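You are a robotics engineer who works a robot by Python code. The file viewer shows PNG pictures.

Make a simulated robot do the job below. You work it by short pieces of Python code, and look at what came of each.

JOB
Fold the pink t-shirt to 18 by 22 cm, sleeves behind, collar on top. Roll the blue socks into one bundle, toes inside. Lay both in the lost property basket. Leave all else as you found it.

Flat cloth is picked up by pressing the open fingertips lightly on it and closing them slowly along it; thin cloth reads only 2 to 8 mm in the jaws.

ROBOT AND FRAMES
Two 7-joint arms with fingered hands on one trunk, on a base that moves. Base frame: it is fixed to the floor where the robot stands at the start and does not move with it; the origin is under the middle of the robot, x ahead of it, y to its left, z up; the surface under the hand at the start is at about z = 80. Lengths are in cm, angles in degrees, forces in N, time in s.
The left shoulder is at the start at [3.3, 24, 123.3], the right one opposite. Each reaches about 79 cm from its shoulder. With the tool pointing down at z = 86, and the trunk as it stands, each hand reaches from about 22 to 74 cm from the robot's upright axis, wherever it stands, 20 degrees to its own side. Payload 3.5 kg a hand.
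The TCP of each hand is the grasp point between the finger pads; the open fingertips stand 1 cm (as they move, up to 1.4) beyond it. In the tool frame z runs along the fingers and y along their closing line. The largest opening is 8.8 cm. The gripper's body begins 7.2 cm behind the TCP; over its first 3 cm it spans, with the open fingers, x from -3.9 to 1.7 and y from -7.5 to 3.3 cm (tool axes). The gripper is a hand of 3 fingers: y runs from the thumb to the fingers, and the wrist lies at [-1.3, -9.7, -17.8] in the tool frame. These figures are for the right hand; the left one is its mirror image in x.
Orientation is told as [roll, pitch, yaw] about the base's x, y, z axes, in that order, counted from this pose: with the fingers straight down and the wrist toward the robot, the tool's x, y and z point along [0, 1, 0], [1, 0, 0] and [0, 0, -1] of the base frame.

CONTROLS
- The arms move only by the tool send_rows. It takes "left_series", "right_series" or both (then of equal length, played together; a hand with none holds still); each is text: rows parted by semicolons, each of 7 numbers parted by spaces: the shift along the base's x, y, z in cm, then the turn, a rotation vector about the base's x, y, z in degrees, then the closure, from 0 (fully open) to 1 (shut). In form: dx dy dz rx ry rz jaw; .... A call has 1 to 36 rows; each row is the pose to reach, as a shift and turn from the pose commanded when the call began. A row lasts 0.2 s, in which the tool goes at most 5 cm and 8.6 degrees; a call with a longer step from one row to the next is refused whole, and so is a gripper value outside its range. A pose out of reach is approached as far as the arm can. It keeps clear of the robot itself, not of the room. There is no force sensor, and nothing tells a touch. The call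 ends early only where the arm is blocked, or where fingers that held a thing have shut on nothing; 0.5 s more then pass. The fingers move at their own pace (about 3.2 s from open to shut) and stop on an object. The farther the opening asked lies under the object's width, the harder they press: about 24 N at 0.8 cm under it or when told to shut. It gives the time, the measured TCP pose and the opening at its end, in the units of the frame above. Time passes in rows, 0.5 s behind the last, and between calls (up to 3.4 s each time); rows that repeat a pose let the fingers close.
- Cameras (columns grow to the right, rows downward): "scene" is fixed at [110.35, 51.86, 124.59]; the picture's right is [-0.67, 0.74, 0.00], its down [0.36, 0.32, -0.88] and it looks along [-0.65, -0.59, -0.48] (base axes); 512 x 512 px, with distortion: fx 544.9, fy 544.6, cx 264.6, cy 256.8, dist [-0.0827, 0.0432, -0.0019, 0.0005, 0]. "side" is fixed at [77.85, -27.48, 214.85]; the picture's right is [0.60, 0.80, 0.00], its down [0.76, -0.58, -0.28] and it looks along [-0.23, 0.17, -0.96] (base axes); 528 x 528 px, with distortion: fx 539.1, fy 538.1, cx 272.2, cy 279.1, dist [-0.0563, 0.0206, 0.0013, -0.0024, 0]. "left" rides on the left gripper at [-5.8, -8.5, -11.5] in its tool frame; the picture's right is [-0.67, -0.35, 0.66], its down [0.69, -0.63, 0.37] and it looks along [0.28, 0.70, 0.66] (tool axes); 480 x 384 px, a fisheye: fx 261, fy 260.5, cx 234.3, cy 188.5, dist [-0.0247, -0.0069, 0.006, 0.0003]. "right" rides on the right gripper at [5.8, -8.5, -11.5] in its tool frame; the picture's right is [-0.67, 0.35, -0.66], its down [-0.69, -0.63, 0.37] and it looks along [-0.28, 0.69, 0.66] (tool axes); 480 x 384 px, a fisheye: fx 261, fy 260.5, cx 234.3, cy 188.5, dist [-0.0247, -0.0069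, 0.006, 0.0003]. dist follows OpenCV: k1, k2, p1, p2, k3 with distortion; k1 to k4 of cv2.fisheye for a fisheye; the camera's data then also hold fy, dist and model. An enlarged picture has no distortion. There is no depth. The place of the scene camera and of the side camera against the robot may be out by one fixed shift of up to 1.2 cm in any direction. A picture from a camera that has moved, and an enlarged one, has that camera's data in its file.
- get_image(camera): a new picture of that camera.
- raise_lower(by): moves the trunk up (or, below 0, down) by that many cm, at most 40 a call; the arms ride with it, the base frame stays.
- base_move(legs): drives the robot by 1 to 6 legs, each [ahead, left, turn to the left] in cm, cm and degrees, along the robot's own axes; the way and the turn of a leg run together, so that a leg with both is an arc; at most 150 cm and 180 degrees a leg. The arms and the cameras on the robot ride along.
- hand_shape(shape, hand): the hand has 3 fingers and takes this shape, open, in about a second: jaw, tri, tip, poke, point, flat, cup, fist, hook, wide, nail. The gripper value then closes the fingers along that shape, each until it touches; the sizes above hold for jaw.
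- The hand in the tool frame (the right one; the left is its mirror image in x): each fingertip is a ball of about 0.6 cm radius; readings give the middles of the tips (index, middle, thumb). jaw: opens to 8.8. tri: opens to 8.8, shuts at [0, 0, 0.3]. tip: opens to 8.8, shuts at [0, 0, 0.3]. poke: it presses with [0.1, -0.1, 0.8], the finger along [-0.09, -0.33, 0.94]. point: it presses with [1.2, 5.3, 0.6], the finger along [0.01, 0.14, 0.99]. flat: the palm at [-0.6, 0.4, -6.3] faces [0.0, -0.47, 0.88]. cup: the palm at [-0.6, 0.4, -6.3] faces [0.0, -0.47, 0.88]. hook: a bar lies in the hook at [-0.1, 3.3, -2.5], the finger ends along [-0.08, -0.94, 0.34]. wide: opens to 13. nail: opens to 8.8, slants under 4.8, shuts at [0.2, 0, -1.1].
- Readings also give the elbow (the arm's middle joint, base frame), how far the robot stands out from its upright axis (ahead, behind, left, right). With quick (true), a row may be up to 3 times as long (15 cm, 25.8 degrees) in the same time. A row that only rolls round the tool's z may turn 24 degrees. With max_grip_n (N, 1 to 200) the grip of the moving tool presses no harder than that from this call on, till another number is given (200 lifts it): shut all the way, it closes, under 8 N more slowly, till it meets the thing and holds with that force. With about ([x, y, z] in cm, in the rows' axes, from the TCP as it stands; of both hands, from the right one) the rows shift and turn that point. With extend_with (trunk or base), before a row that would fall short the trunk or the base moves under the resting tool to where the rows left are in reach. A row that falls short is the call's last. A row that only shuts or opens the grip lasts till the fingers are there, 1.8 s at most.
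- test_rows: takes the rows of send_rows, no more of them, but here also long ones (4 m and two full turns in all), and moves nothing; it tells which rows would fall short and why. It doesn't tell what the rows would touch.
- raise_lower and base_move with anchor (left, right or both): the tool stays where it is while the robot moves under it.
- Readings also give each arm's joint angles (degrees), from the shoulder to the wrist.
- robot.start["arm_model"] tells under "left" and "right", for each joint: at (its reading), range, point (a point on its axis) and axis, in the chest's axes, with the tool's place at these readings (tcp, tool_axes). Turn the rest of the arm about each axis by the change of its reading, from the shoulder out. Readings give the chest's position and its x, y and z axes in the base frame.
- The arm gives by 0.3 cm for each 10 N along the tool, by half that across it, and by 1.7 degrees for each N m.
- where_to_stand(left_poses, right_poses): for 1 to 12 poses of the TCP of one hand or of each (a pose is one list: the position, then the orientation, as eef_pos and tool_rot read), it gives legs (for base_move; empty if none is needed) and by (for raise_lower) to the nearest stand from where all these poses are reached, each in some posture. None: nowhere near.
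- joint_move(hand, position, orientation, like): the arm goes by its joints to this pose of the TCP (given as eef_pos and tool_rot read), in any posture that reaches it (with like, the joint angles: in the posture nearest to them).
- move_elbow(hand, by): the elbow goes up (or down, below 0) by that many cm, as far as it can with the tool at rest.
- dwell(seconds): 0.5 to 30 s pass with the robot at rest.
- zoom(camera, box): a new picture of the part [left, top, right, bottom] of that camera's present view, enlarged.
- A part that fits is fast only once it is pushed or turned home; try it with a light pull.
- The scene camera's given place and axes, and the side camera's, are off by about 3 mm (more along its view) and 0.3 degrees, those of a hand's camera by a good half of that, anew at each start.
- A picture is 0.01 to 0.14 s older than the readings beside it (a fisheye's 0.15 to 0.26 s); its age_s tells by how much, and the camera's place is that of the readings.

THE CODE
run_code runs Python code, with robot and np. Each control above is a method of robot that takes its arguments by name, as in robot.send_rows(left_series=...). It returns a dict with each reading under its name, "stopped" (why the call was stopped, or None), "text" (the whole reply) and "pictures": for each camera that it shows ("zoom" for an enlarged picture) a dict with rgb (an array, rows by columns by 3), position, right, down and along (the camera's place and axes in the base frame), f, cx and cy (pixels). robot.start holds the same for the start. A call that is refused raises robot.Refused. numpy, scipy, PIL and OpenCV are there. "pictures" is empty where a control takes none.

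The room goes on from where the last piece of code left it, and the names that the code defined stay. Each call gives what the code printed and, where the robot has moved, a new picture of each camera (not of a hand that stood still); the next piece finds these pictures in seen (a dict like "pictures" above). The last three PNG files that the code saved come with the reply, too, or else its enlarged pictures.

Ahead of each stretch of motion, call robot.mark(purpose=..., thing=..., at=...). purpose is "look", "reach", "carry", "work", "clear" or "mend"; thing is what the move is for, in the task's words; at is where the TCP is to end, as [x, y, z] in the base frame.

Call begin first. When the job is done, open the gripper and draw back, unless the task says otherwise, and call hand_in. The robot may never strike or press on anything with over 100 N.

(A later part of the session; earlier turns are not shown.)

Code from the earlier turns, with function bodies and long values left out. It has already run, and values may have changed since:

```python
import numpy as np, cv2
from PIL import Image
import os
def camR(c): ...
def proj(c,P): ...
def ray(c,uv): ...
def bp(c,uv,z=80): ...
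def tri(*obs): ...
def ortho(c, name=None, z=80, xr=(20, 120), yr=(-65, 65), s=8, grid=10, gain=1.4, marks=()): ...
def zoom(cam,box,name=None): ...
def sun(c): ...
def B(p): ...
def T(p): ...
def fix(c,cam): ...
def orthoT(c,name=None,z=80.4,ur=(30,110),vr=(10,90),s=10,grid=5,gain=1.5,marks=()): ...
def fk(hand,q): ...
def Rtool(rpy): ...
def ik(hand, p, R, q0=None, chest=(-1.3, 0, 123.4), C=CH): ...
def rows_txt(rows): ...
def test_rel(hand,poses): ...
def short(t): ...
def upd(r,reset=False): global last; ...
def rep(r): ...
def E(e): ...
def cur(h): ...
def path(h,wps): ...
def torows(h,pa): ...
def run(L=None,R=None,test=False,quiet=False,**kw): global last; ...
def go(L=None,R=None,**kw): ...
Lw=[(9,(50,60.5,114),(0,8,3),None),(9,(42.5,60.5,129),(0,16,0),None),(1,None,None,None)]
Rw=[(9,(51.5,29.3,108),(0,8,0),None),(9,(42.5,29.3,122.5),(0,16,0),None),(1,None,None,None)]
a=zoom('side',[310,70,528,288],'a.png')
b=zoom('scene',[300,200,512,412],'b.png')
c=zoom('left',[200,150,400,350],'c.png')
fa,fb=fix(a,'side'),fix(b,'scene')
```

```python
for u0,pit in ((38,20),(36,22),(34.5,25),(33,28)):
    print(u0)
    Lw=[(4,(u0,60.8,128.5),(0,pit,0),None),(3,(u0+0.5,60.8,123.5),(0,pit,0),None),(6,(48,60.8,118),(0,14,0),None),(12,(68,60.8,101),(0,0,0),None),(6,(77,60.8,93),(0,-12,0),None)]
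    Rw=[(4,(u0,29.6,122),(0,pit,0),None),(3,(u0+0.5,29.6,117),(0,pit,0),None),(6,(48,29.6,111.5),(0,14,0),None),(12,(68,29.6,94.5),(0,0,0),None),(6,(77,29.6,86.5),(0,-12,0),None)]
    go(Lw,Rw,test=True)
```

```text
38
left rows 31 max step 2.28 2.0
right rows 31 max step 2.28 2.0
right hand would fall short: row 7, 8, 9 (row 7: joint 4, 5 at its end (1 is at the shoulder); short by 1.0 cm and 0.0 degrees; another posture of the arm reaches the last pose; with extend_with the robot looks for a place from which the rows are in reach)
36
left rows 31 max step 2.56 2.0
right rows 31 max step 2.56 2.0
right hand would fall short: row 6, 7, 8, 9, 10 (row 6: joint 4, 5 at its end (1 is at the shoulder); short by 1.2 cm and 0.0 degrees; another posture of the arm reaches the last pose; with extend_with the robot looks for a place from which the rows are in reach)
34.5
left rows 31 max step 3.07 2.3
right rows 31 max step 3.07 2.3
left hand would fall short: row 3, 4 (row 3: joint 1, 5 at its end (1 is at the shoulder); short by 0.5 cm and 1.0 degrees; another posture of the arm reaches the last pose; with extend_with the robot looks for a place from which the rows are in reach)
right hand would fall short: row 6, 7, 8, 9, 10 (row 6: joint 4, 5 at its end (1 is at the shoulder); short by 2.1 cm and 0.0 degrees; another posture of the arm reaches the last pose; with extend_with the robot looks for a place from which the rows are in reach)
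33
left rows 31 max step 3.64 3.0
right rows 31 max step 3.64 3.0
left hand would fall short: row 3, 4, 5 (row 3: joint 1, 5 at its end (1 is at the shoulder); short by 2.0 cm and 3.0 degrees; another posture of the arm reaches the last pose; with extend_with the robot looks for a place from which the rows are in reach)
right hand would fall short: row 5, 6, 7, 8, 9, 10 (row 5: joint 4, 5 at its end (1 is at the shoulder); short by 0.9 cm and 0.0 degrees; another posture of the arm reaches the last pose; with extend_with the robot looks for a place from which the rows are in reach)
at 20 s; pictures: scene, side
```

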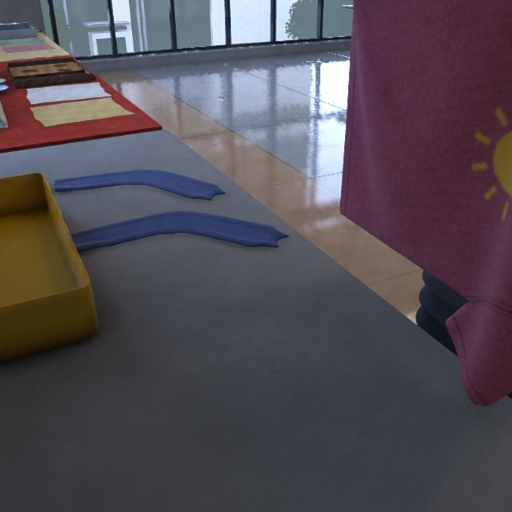

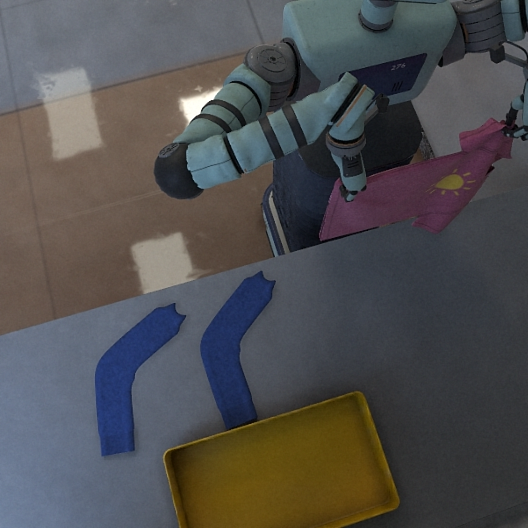

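```python
Lw=[(4,(36.5,61,129),(0,22,0),None),(4,(42,61,125.5),(0,18,0),None),(4,(48.5,61,121.5),(0,14,0),None),(6,(58,61,113),(0,6,0),None),(6,(68,61,103),(0,-3,0),None),(6,(77,61,94.3),(0,-12,0),None)]
Rw=[(4,(39.5,29.9,122.7),(0,22,0),None),(4,(43.5,29.8,119.2),(0,20,0),None),(4,(49,29.8,115.1),(0,15,0),None),(6,(58,29.8,106.6),(0,6,0),None),(6,(68,29.8,96.6),(0,-3,0),None),(6,(77,29.8,87.9),(0,-12,0),None)]
go(Lw,Rw,test=True)
```

```text
left rows 30 max step 2.6 1.5
right rows 30 max step 2.43 1.5
every row is in reach
at 20 s; pictures: scene, side
```

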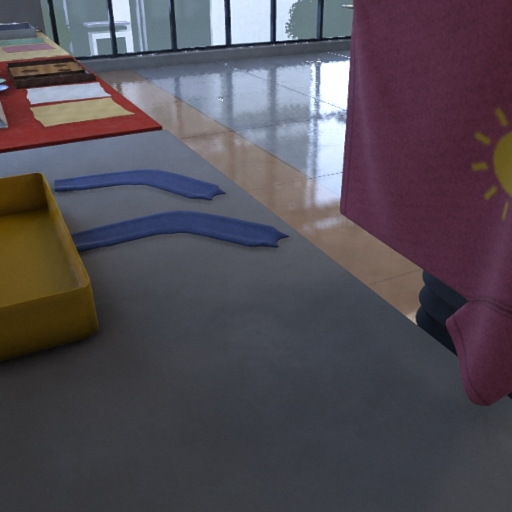

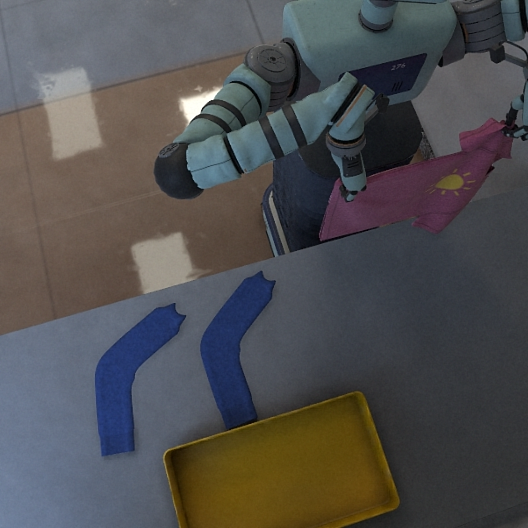

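```python
robot.mark(purpose='work',thing='pink t-shirt',at=B([77,61,94.3]).round(1).tolist())
pl,pr=path('left',Lw),path('right',Rw)
r=run(pl[:20],pr[:20])
```

```text
t 24.7 stopped None
  left [ 61.21  60.93 109.88] [0.1 2.9 0. ] open 0.57 elbow [ 38.  86. 137.] q [ 110.   67. -102.  118.   90.  -70.  101.] tips [[-1.02, 0.8, 0.22], [0.91, 0.6, 0.09], [-0.2, -0.22, 0.0]]
  right [ 61.13  29.74 103.52] [-0.1  2.9  0.1] open 0.08 elbow [ 40.   4. 113.] q [  55.   46.  -42.  116.   82. -117.  102.] tips [[0.51, -0.37, -0.06], [-0.84, 0.86, 0.27], [-0.18, 0.53, -0.22]]
  base [12.7 44.2] -0.1 chest [ 11.6  44.1 123.4] [-31.0, 14.5]
at 25 s; pictures: scene, right, left, side
```

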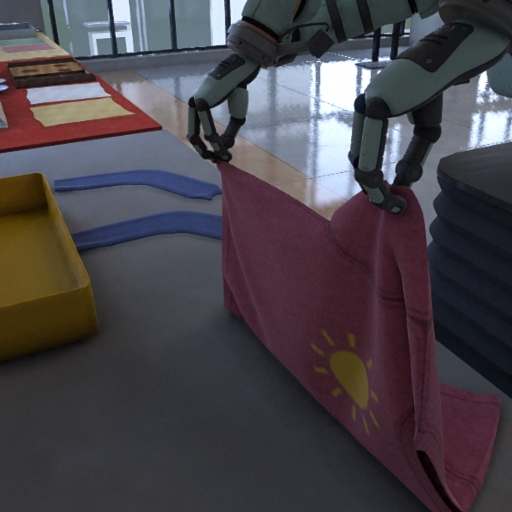

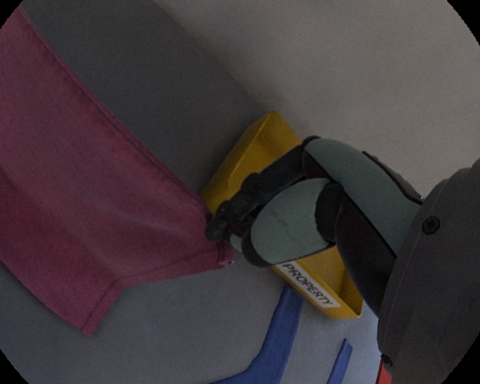

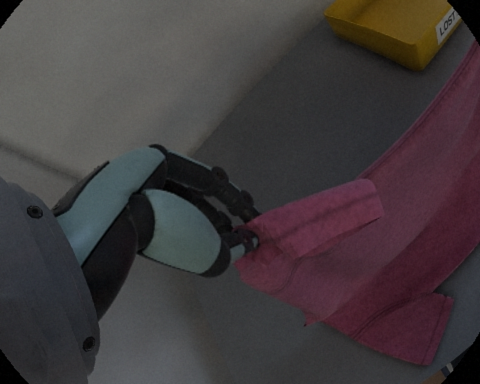

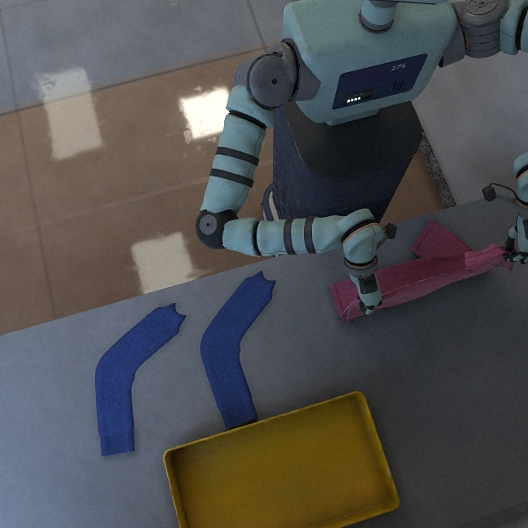

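```python
r=run(pl[20:]+pl[-1:],pr[20:]+pr[-1:])
def top(name='t.png',box=(300,200,528,428),z=80.5,ur=(35,95),vr=(18,82),s=14,marks=()):
    c=fix(zoom('side',box),'side'); orthoT(c,name,z=z,ur=ur,vr=vr,s=s,marks=marks); return c
tp=top()
orthoT(seen['left'],'o1.png',z=80.5,ur=(35,95),vr=(18,82),s=8,gain=1.8)
orthoT(seen['right'],'o2.png',z=80.5,ur=(35,95),vr=(18,82),s=8,gain=1.8)
Image.fromarray(np.hstack([np.array(Image.open('o1.png')),np.array(Image.open('o2.png'))])).save('o12.png')
os.remove('o1.png');os.remove('o2.png')
```

```text
t 28.7 stopped None
  left [76.87 60.96 94.46] [  0.  -12.   -0.1] open 0.57 elbow [ 45.  80. 124.] q [  85.   45. -101.   80.   49.  -49.  103.] tips [[-1.02, 0.8, 0.22], [0.94, 0.62, 0.22], [-0.07, -0.21, -0.03]]
  right [76.83 29.72 88.05] [  0.  -11.9   0.2] open 0.0 elbow [ 41.  11. 107.] q [ 52.  29. -51.  70.  32. -61.  73.] tips [[0.51, -0.52, -0.1], [-0.84, 0.75, 0.38], [-0.1, 0.73, -0.29]]
  base [12.7 44.2] -0.1 chest [ 11.6  44.1 123.4] [-31.0, 14.5]
at 29 s; pictures: scene, right, left, side, t.png, o12.png
```

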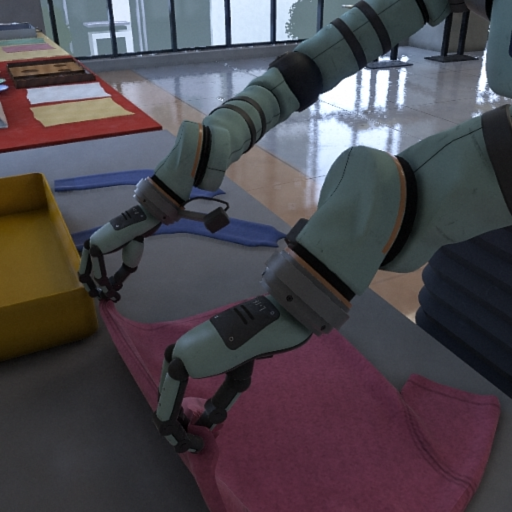

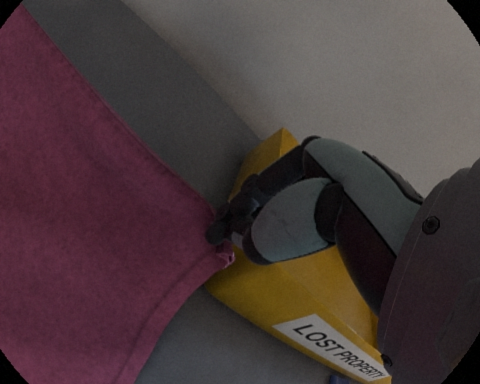

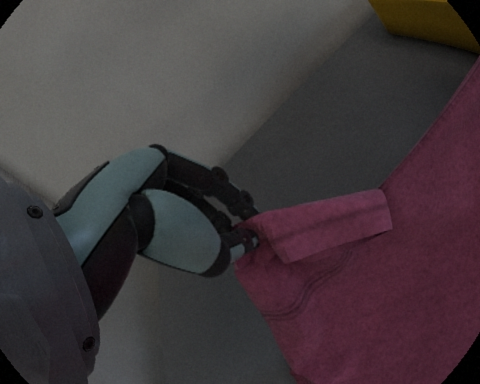

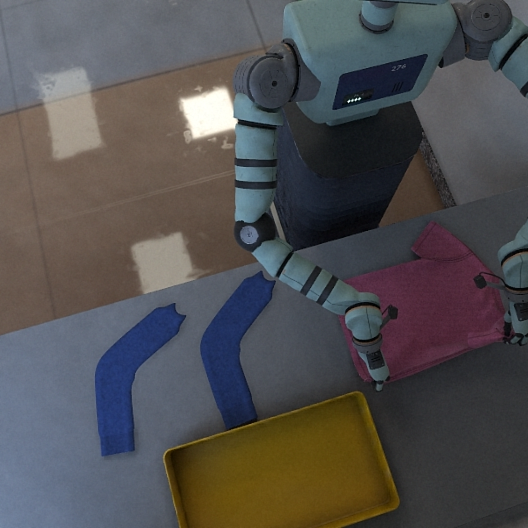

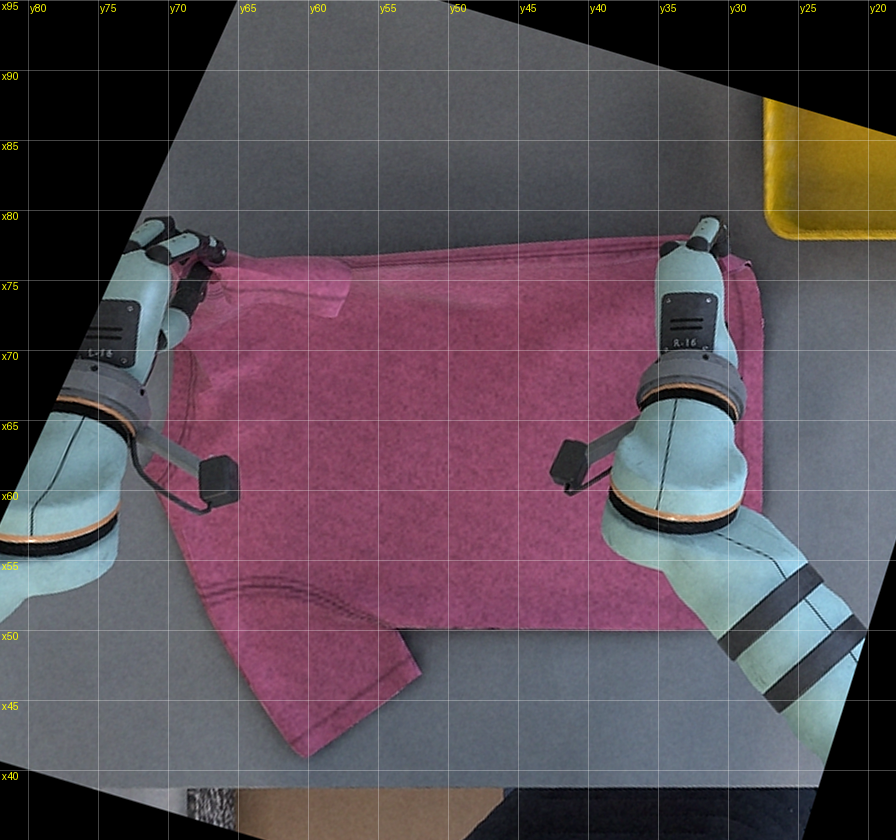

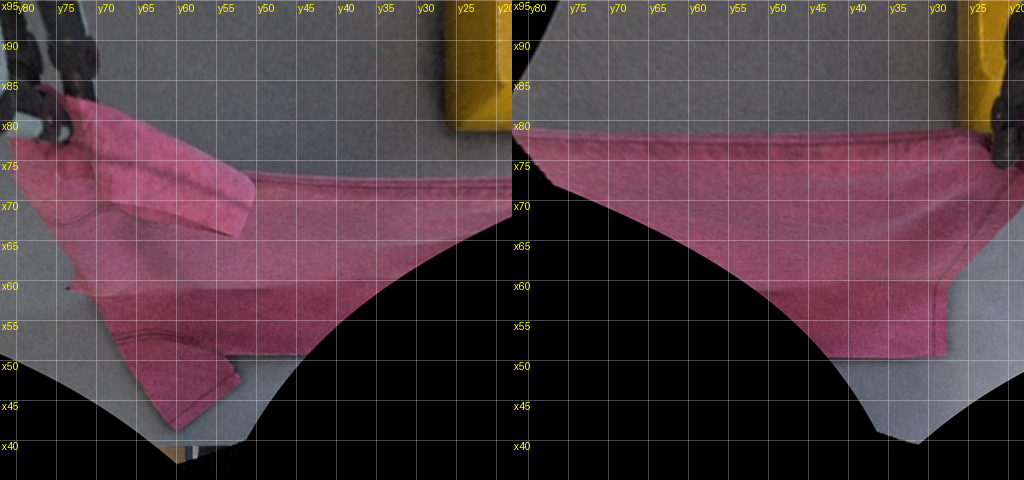

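```python
robot.mark(purpose='work',thing='pink t-shirt',at=B([64.2,61,83]).round(1).tolist())
Lw=[(4,(71.5,61.2,92),(0,-14,0),None),(4,(66.5,61.4,87.5),(0,-17,0),None),(4,(64.2,61.4,83.0),(0,-20,0),None),(1,None,None,None)]
Rw=[(4,(74.5,29.8,86.5),(0,-14,0),None),(4,(71.8,29.8,84.6),(0,-17,0),None),(4,(70.7,29.8,82.6),(0,-20,0),None),(1,None,None,None)]
r=go(Lw,Rw)
tp=top(z=81)
zoom('scene',[40,250,300,510],'a.png');
```

```text
t 32.0 stopped None
  left [64.1  61.37 83.15] [ -0.  -20.2   0.2] open 0.57 elbow [ 41.  84. 114.] q [  63.   48. -100.  100.   14.  -72.  136.] tips [[-1.02, 0.8, 0.22], [0.94, 0.62, 0.22], [-0.17, -0.13, 0.0]]
  right [70.5  29.76 82.72] [ -0.1 -20.    0.2] open 0.0 elbow [ 35.   9. 102.] q [ 37.  30. -52.  82.   8. -59.  87.] tips [[0.51, -0.52, -0.1], [-0.84, 0.75, 0.38], [-0.1, 0.73, -0.29]]
  base [12.7 44.2] -0.1 chest [ 11.6  44.2 123.5] [-31.0, 14.5]
at 32 s; pictures: scene, right, left, side, t.png, a.png
```

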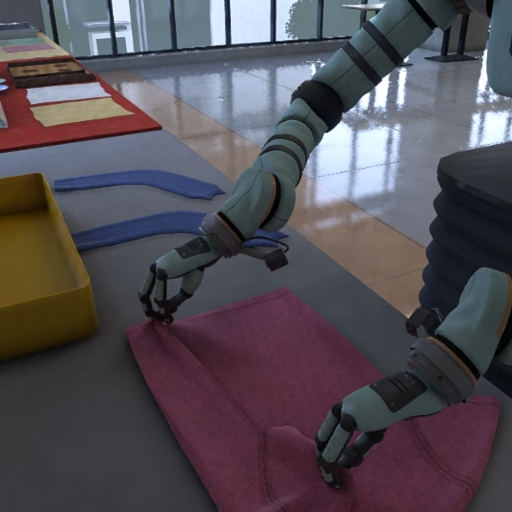

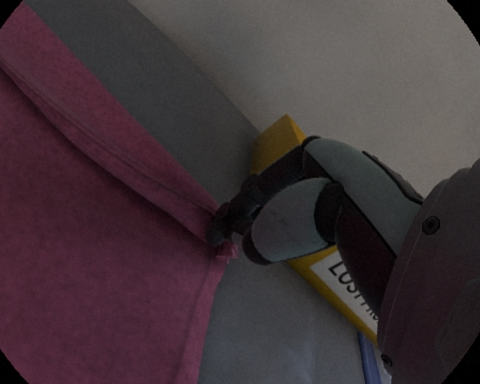

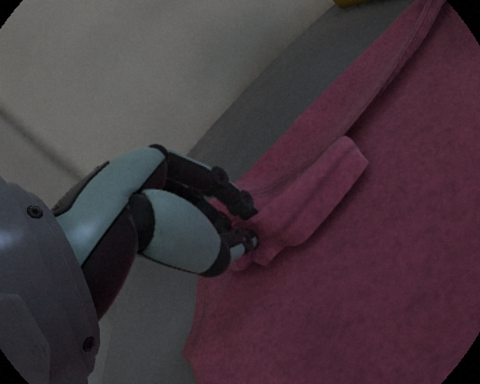

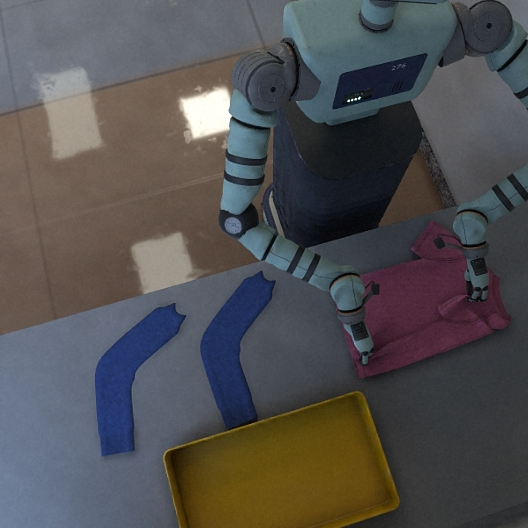

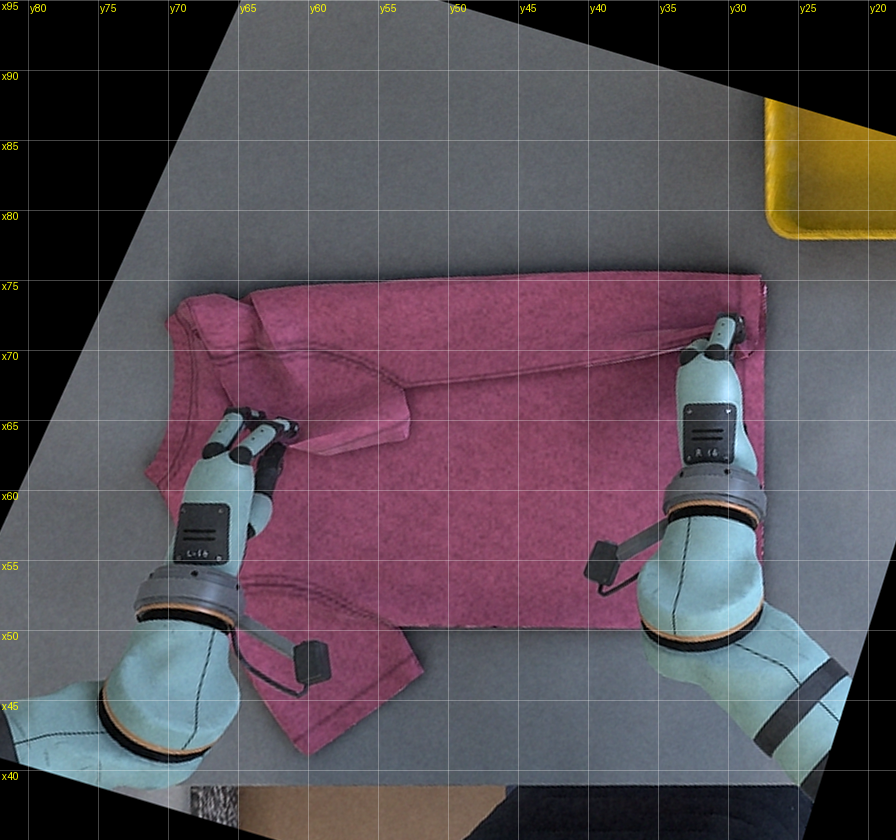

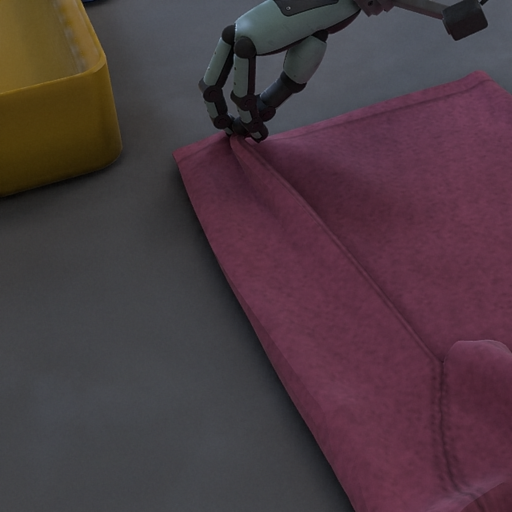

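```python
robot.mark(purpose='work',thing='pink t-shirt',at=B([65.4,62.1,82.5]).round(1).tolist())
r=go([(3,(65.4,62.1,82.5),(0,-12,10),None)],[(3,(70.6,29.8,82.2),(0,-12,0),None)],quiet=True)
robot.mark(purpose='clear',thing='pink t-shirt',at=B([62,62,89]).round(1).tolist())
r=go([(5,(65.2,62.1,82.7),None,0.58),(4,(63.5,62,89),(0,-6,10),None)],[(5,(70.2,29.8,82.4),None,0.59),(4,(68,29.8,89),(0,-6,0),None)])
tp=top(z=81)
zoom('scene',[40,250,300,510],'a.png');
```

```text
t 37.2 stopped None
  left [63.31 61.9  89.18] [-0.2 -6.3  9.8] open 3.41 elbow [ 42.  84. 120.] q [ 73.  52. -96. 107.  47. -78. 128.] tips [[-0.51, 2.36, 0.37], [0.93, 2.34, 0.26], [0.1, -2.45, 0.29]]
  right [67.78 29.75 89.18] [-0.1 -6.3  0.1] open 3.38 elbow [ 37.   7. 105.] q [ 42.  36. -48.  95.  40. -82.  82.] tips [[0.46, 2.4, 0.45], [-0.91, 2.32, 0.43], [-0.01, -2.39, 0.15]]
  base [12.7 44.2] -0.1 chest [ 11.5  44.1 123.4] [-31.0, 14.5]
at 37 s; pictures: scene, right, left, side, t.png, a.png
```

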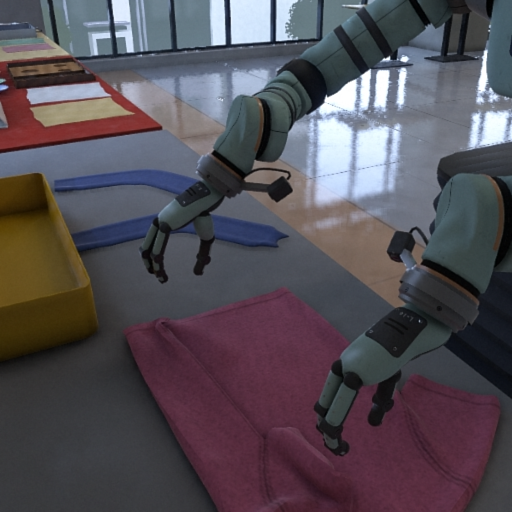

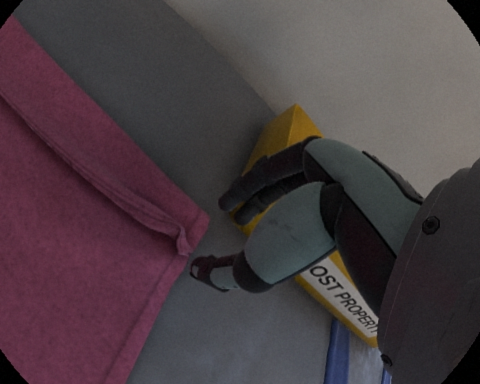

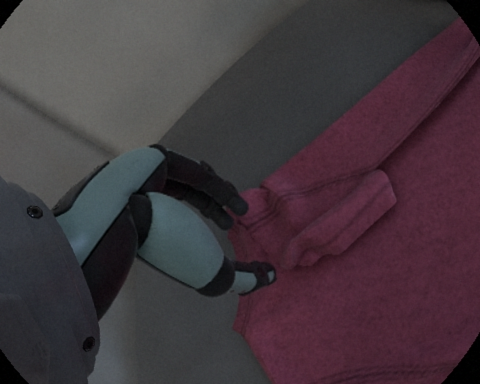

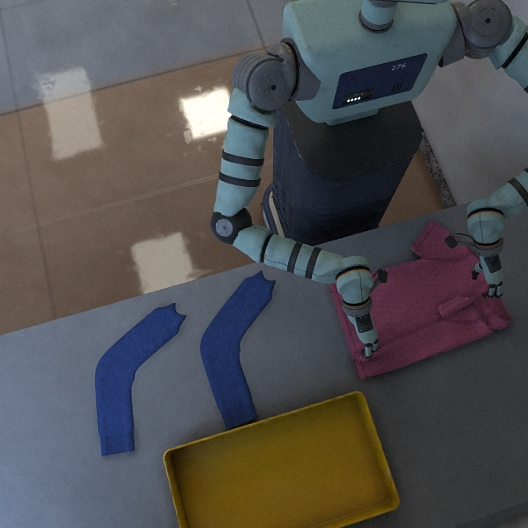

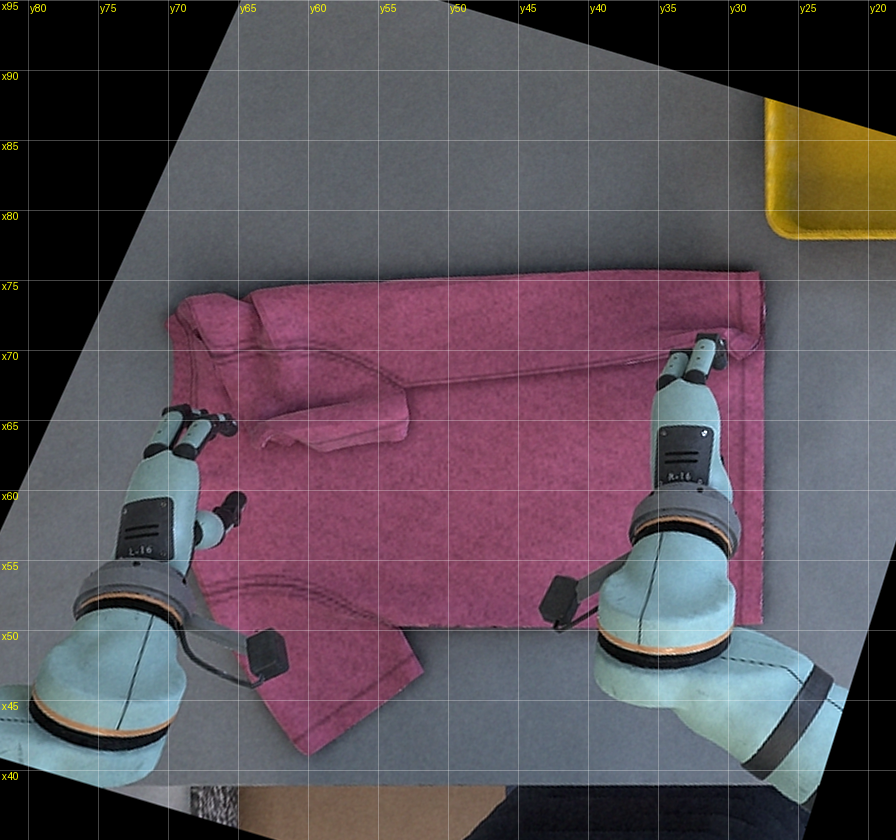

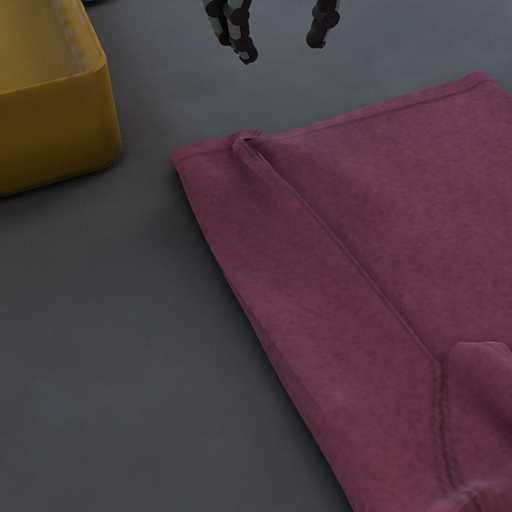

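```python
a=zoom('left',[210,130,410,330],'a.png'); b=zoom('side',[430,270,520,360],'b.png'); c=zoom('right',[100,160,230,290],'c.png')
```

```text
at 37 s; pictures: a.png, b.png, c.png
```

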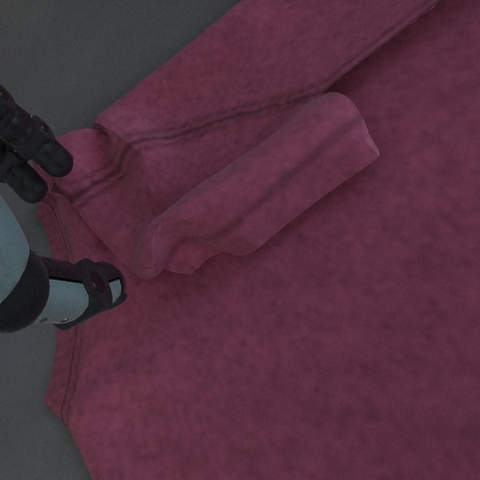

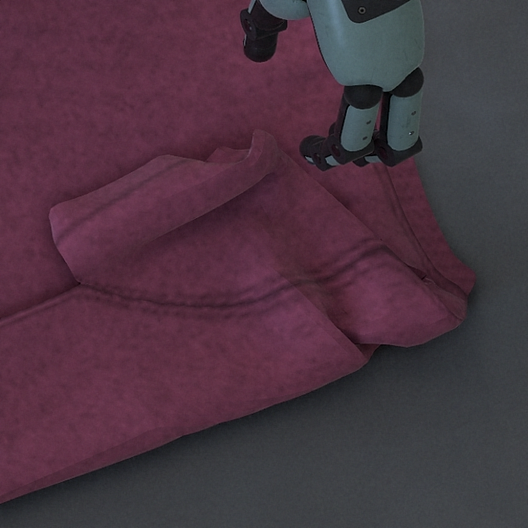

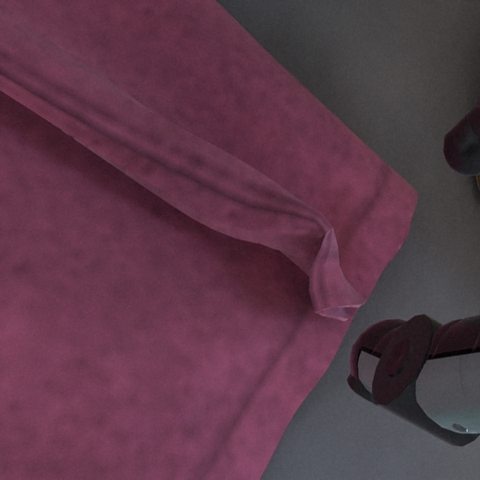

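```python
robot.mark(purpose='work',thing='pink t-shirt',at=B([65,58.7,81.2]).round(1).tolist())
Lw=[(3,(65.9,58.8,84.5),(0,0,12),0.6),(3,(65.9,58.7,81.0),None,None),(7,(64.8,58.5,81.0),None,0.22),(3,(63.5,58.8,87),None,None)]
Rw=[(9,(53,30,85.5),(0,0,0),0.59),(4,(52.5,30.0,84),None,None),(3,None,None,None)]
r=go(Lw,Rw)
tp=top(z=81)
a=zoom('left',[180,110,400,330],'a.png');
```

```text
t 40.9 stopped None
  left [63.37 58.71 87.17] [ 0.  -0.3 12. ] open 6.89 elbow [ 44.  81. 119.] q [ 74.  45. -96. 100.  56. -78. 127.] tips [[-0.54, 3.92, 0.35], [0.95, 4.2, 0.31], [0.03, -4.1, 0.2]]
  right [52.33 29.96 84.23] [ 0.2 -0.1  0.1] open 3.38 elbow [ 28.   4. 101.] q [ 24.  40. -51. 119.  36. -96.  94.] tips [[0.46, 2.4, 0.45], [-0.91, 2.32, 0.43], [-0.01, -2.39, 0.15]]
  base [12.7 44.2] -0.1 chest [ 11.5  44.1 123.4] [-31.0, 14.5]
at 41 s; pictures: scene, right, left, side, t.png, a.png
```

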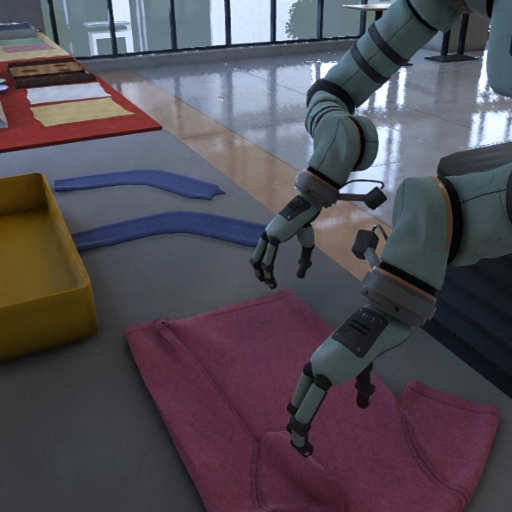

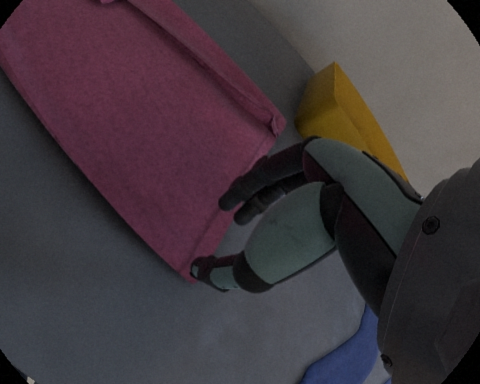

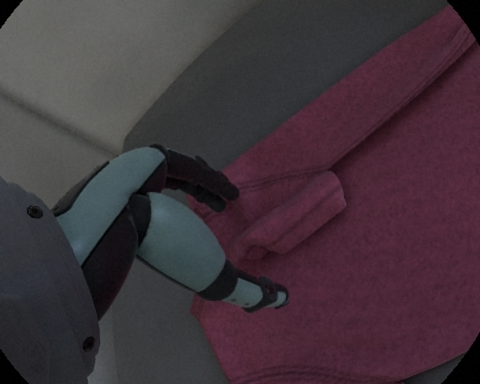

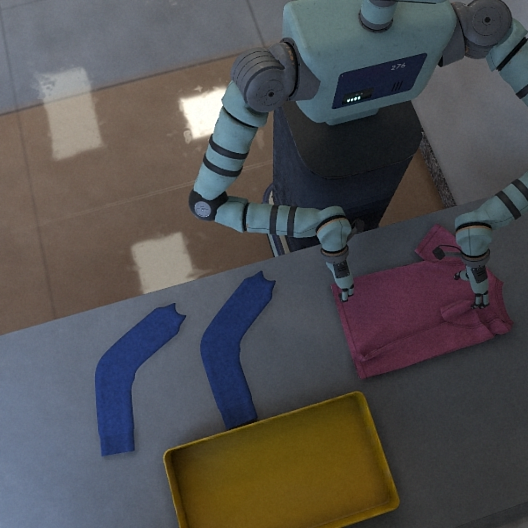

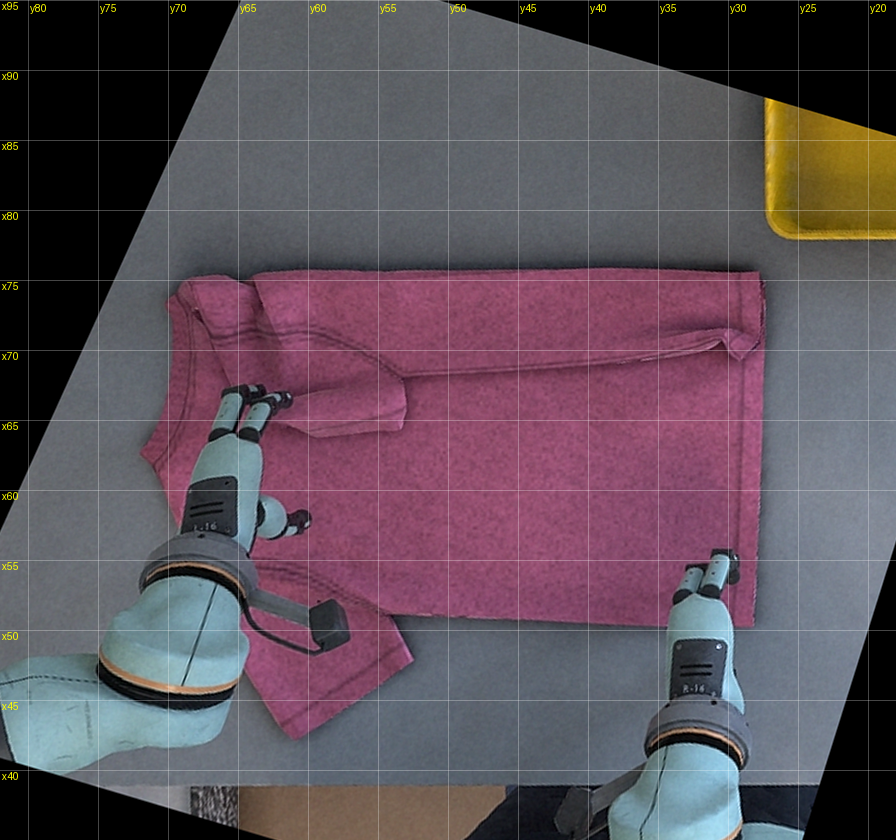

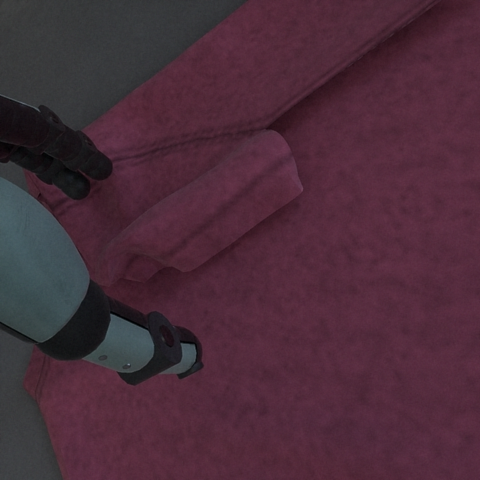

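```python
robot.mark(purpose='reach',thing='pink t-shirt',at=B([45.2,61,81]).round(1).tolist())
Lw=[(8,(45.3,61.1,84.0),(0,0,12),0.61),(3,(45.25,61.1,80.65),None,None),(1,None,None,None)]
Rw=[(8,(52.65,30.6,84.0),(0,0,2),0.57),(3,(52.65,30.6,80.65),None,None),(1,None,None,None)]
r=go(Lw,Rw)
zoom('left',[185,170,325,310],'a.png'); zoom('right',[150,170,290,310],'b.png');
```

```text
t 43.8 stopped None
  left [45.08 60.99 81.07] [ 0.  -0.4 11.9] open 3.38 elbow [ 38.  86. 112.] q [  55.   50. -102.  126.   40. -103.  153.] tips [[-0.54, 2.28, 0.32], [0.9, 2.31, 0.32], [-0.02, -2.29, 0.32]]
  right [52.53 30.62 81.07] [ 0.  -0.5  2.1] open 3.64 elbow [ 28.   4. 101.] q [ 25.  39. -55. 113.  31. -88.  92.] tips [[0.46, 2.4, 0.45], [-0.94, 2.45, 0.35], [-0.09, -2.42, 0.16]]
  base [12.7 44.2] -0.1 chest [ 11.3  44.1 123.4] [-31.0, 14.5]
at 44 s; pictures: scene, right, left, side, a.png, b.png
```

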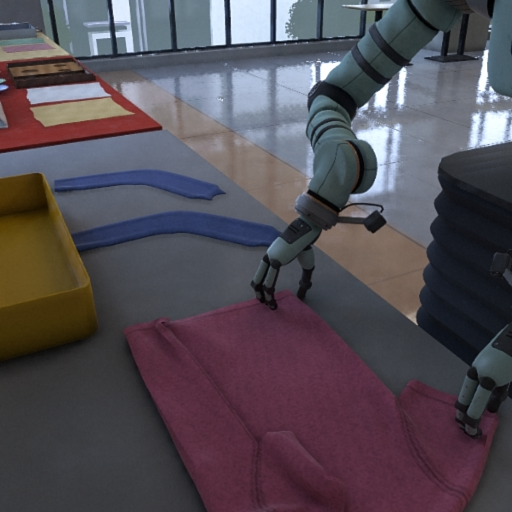

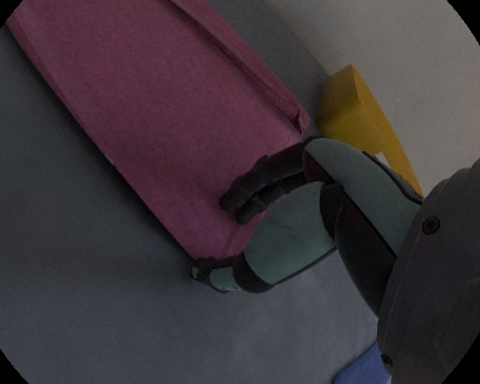

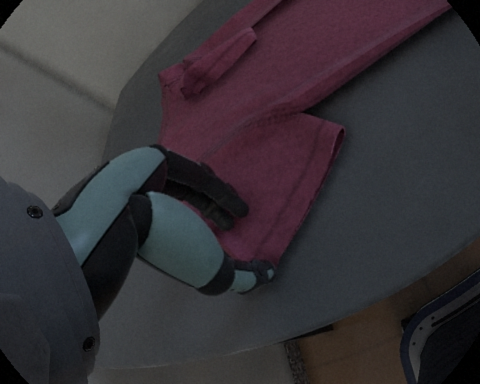

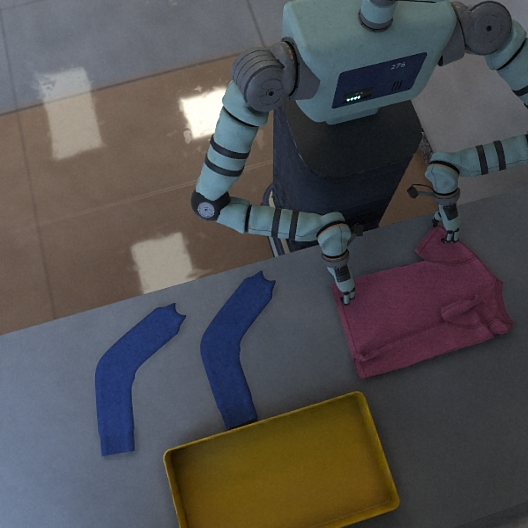

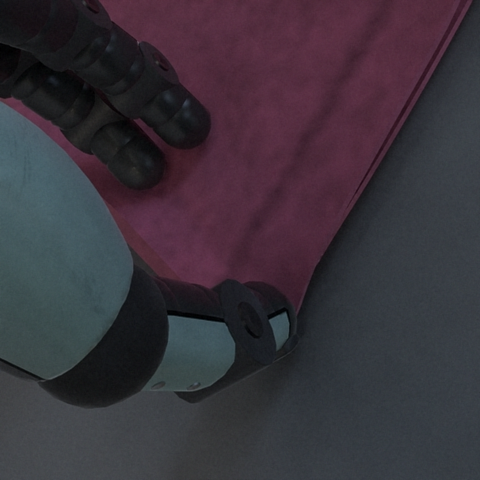

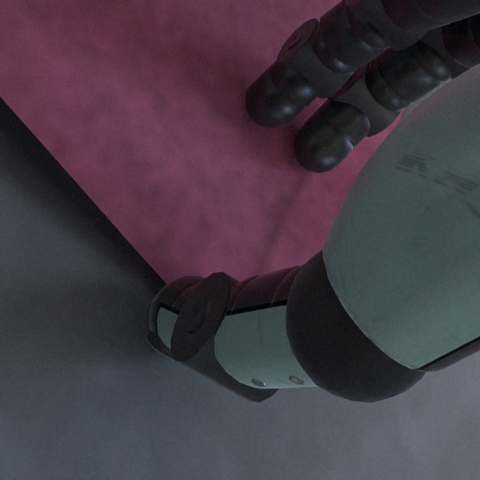

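```python
robot.mark(purpose='work',thing='pink t-shirt',at=B([66,61,84]).round(1).tolist())
r=go([(9,(46.7,61.4,80.65),None,1.0),(2,None,None,None),(2,(46.9,61.4,83),None,None)],[(9,(54.2,30.65,80.65),None,1.0),(2,None,None,None),(2,(54.3,30.65,82.2),None,None)])
zoom('left',[185,170,325,310],'a.png'); zoom('right',[150,170,290,310],'b.png'); tp=top(z=81)
```

```text
t 47.2 stopped None
  left [46.75 61.36 83.2 ] [ 0.  -0.3 12. ] open 0.47 elbow [ 39.  86. 114.] q [  59.   52. -101.  127.   43. -102.  151.] tips [[-0.34, 1.02, 0.26], [1.01, 0.52, 0.05], [-0.07, -0.08, 0.01]]
  right [54.12 30.59 82.45] [ 0.  -0.2  2.1] open 0.36 elbow [ 30.   4. 101.] q [ 27.  39. -53. 113.  34. -89.  91.] tips [[0.59, 0.57, 0.27], [-0.96, 0.58, 0.21], [-0.1, -0.22, -0.07]]
  base [12.7 44.2] -0.1 chest [ 11.5  44.1 123.4] [-31.0, 14.5]
at 48 s; pictures: scene, right, left, side, a.png, b.png, t.png
```

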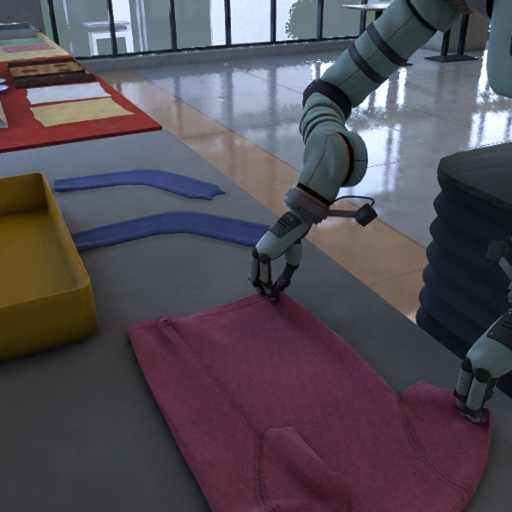

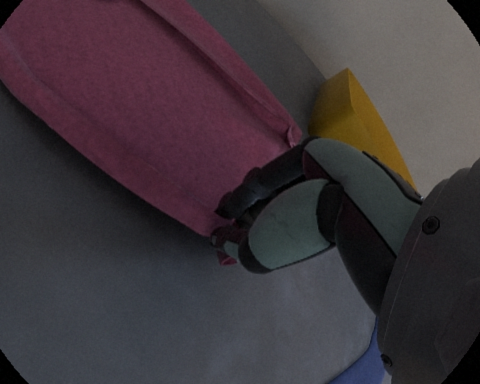

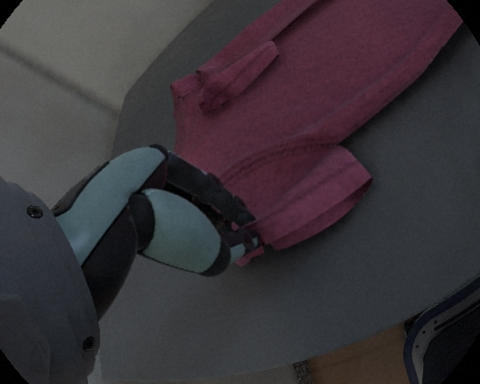

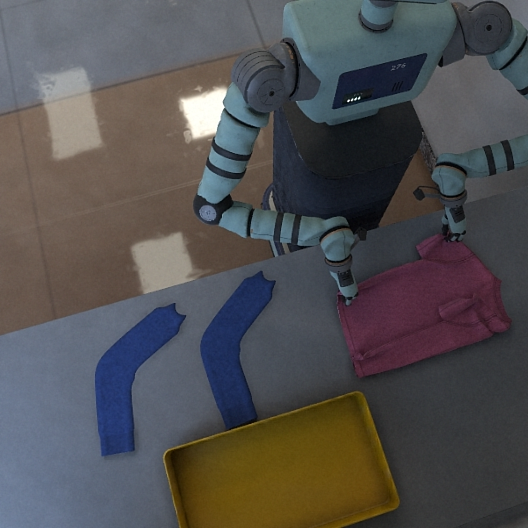

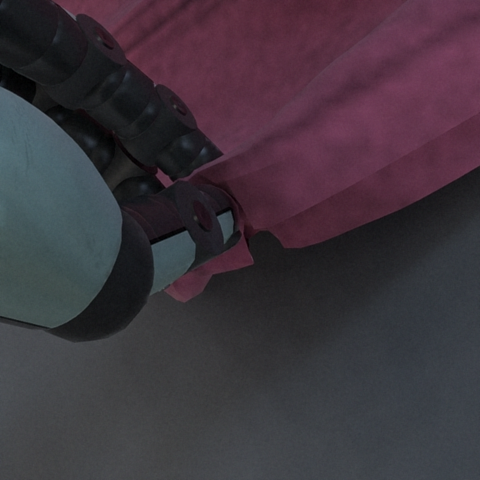

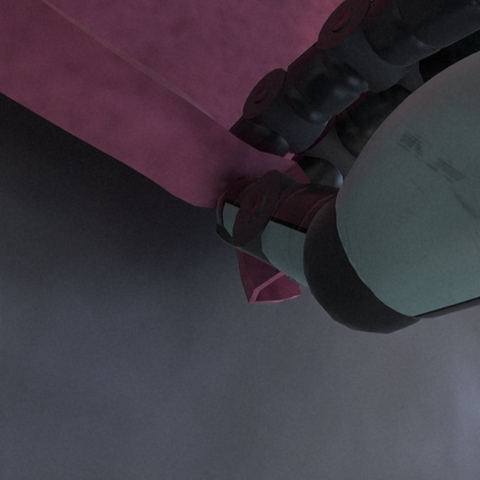

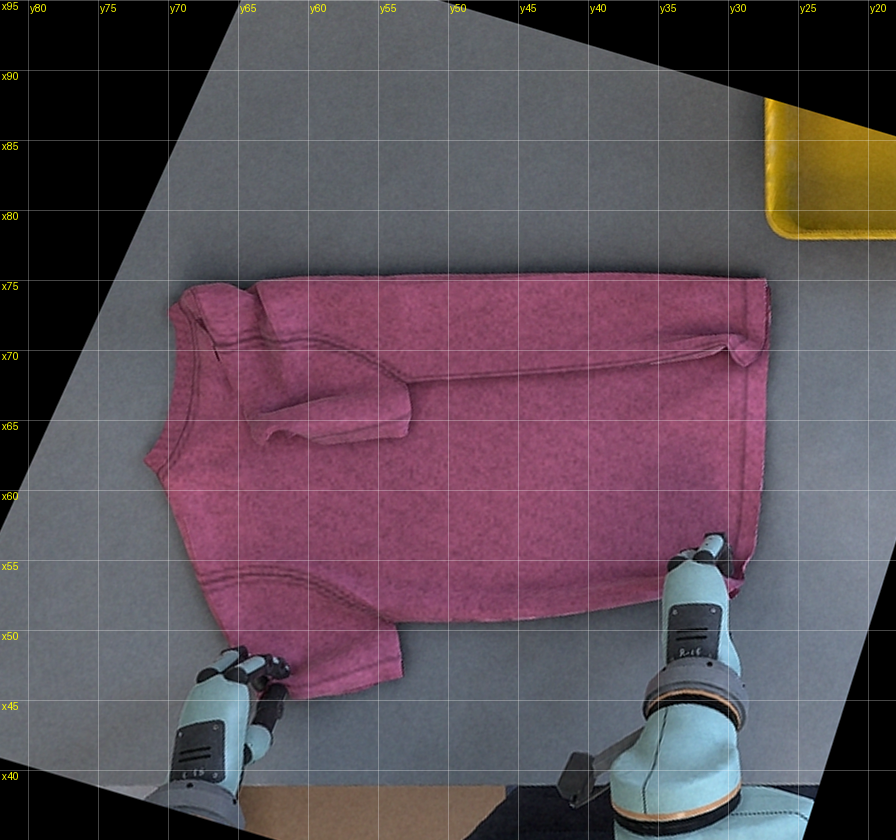

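```python
Lw=[(4,(49,61.5,89),(0,4,8),None),(4,(55,61.6,93.3),(0,10,2),None),(4,(62,61.6,91.5),(0,18,-4),None),(4,(66,61.5,86),(0,25,-8),None),(1,None,None,None)]
Rw=[(4,(54.6,30.4,84.6),(0,5,2),None),(4,(56.6,30.3,86.2),(0,13,1),None),(4,(59.3,30.3,85.8),(0,22,0),None),(4,(61,30.3,84.0),(0,30,0),None),(1,None,None,None)]
go(Lw,Rw,test=True)
r=go(Lw,Rw)
tp=top(z=81); zoom('scene',[200,250,460,510],'a.png');
```

```text
left rows 17 max step 2.26 2.5
right rows 17 max step 0.82 2.3
every row is in reach
t 51.4 stopped None
  left [65.86 61.43 86.16] [ 0.  24.8 -8. ] open 0.31 elbow [ 44.  80. 119.] q [ 75.  42. -90.  73.  96. -65.  61.] tips [[-0.58, 0.9, 0.33], [0.92, 0.53, 0.25], [-0.19, -0.19, 0.03]]
  right [60.85 30.3  84.16] [ 0.1 29.7  0.3] open 0.36 elbow [ 39.  11. 106.] q [  47.   29.  -45.   79.   78. -104.   77.] tips [[0.59, 0.57, 0.27], [-0.73, 0.59, 0.3], [-0.05, -0.26, 0.0]]
  base [12.7 44.2] -0.1 chest [ 11.7  44.1 123.4] [-31.0, 14.5]
at 51 s; pictures: scene, right, left, side, t.png, a.png
```

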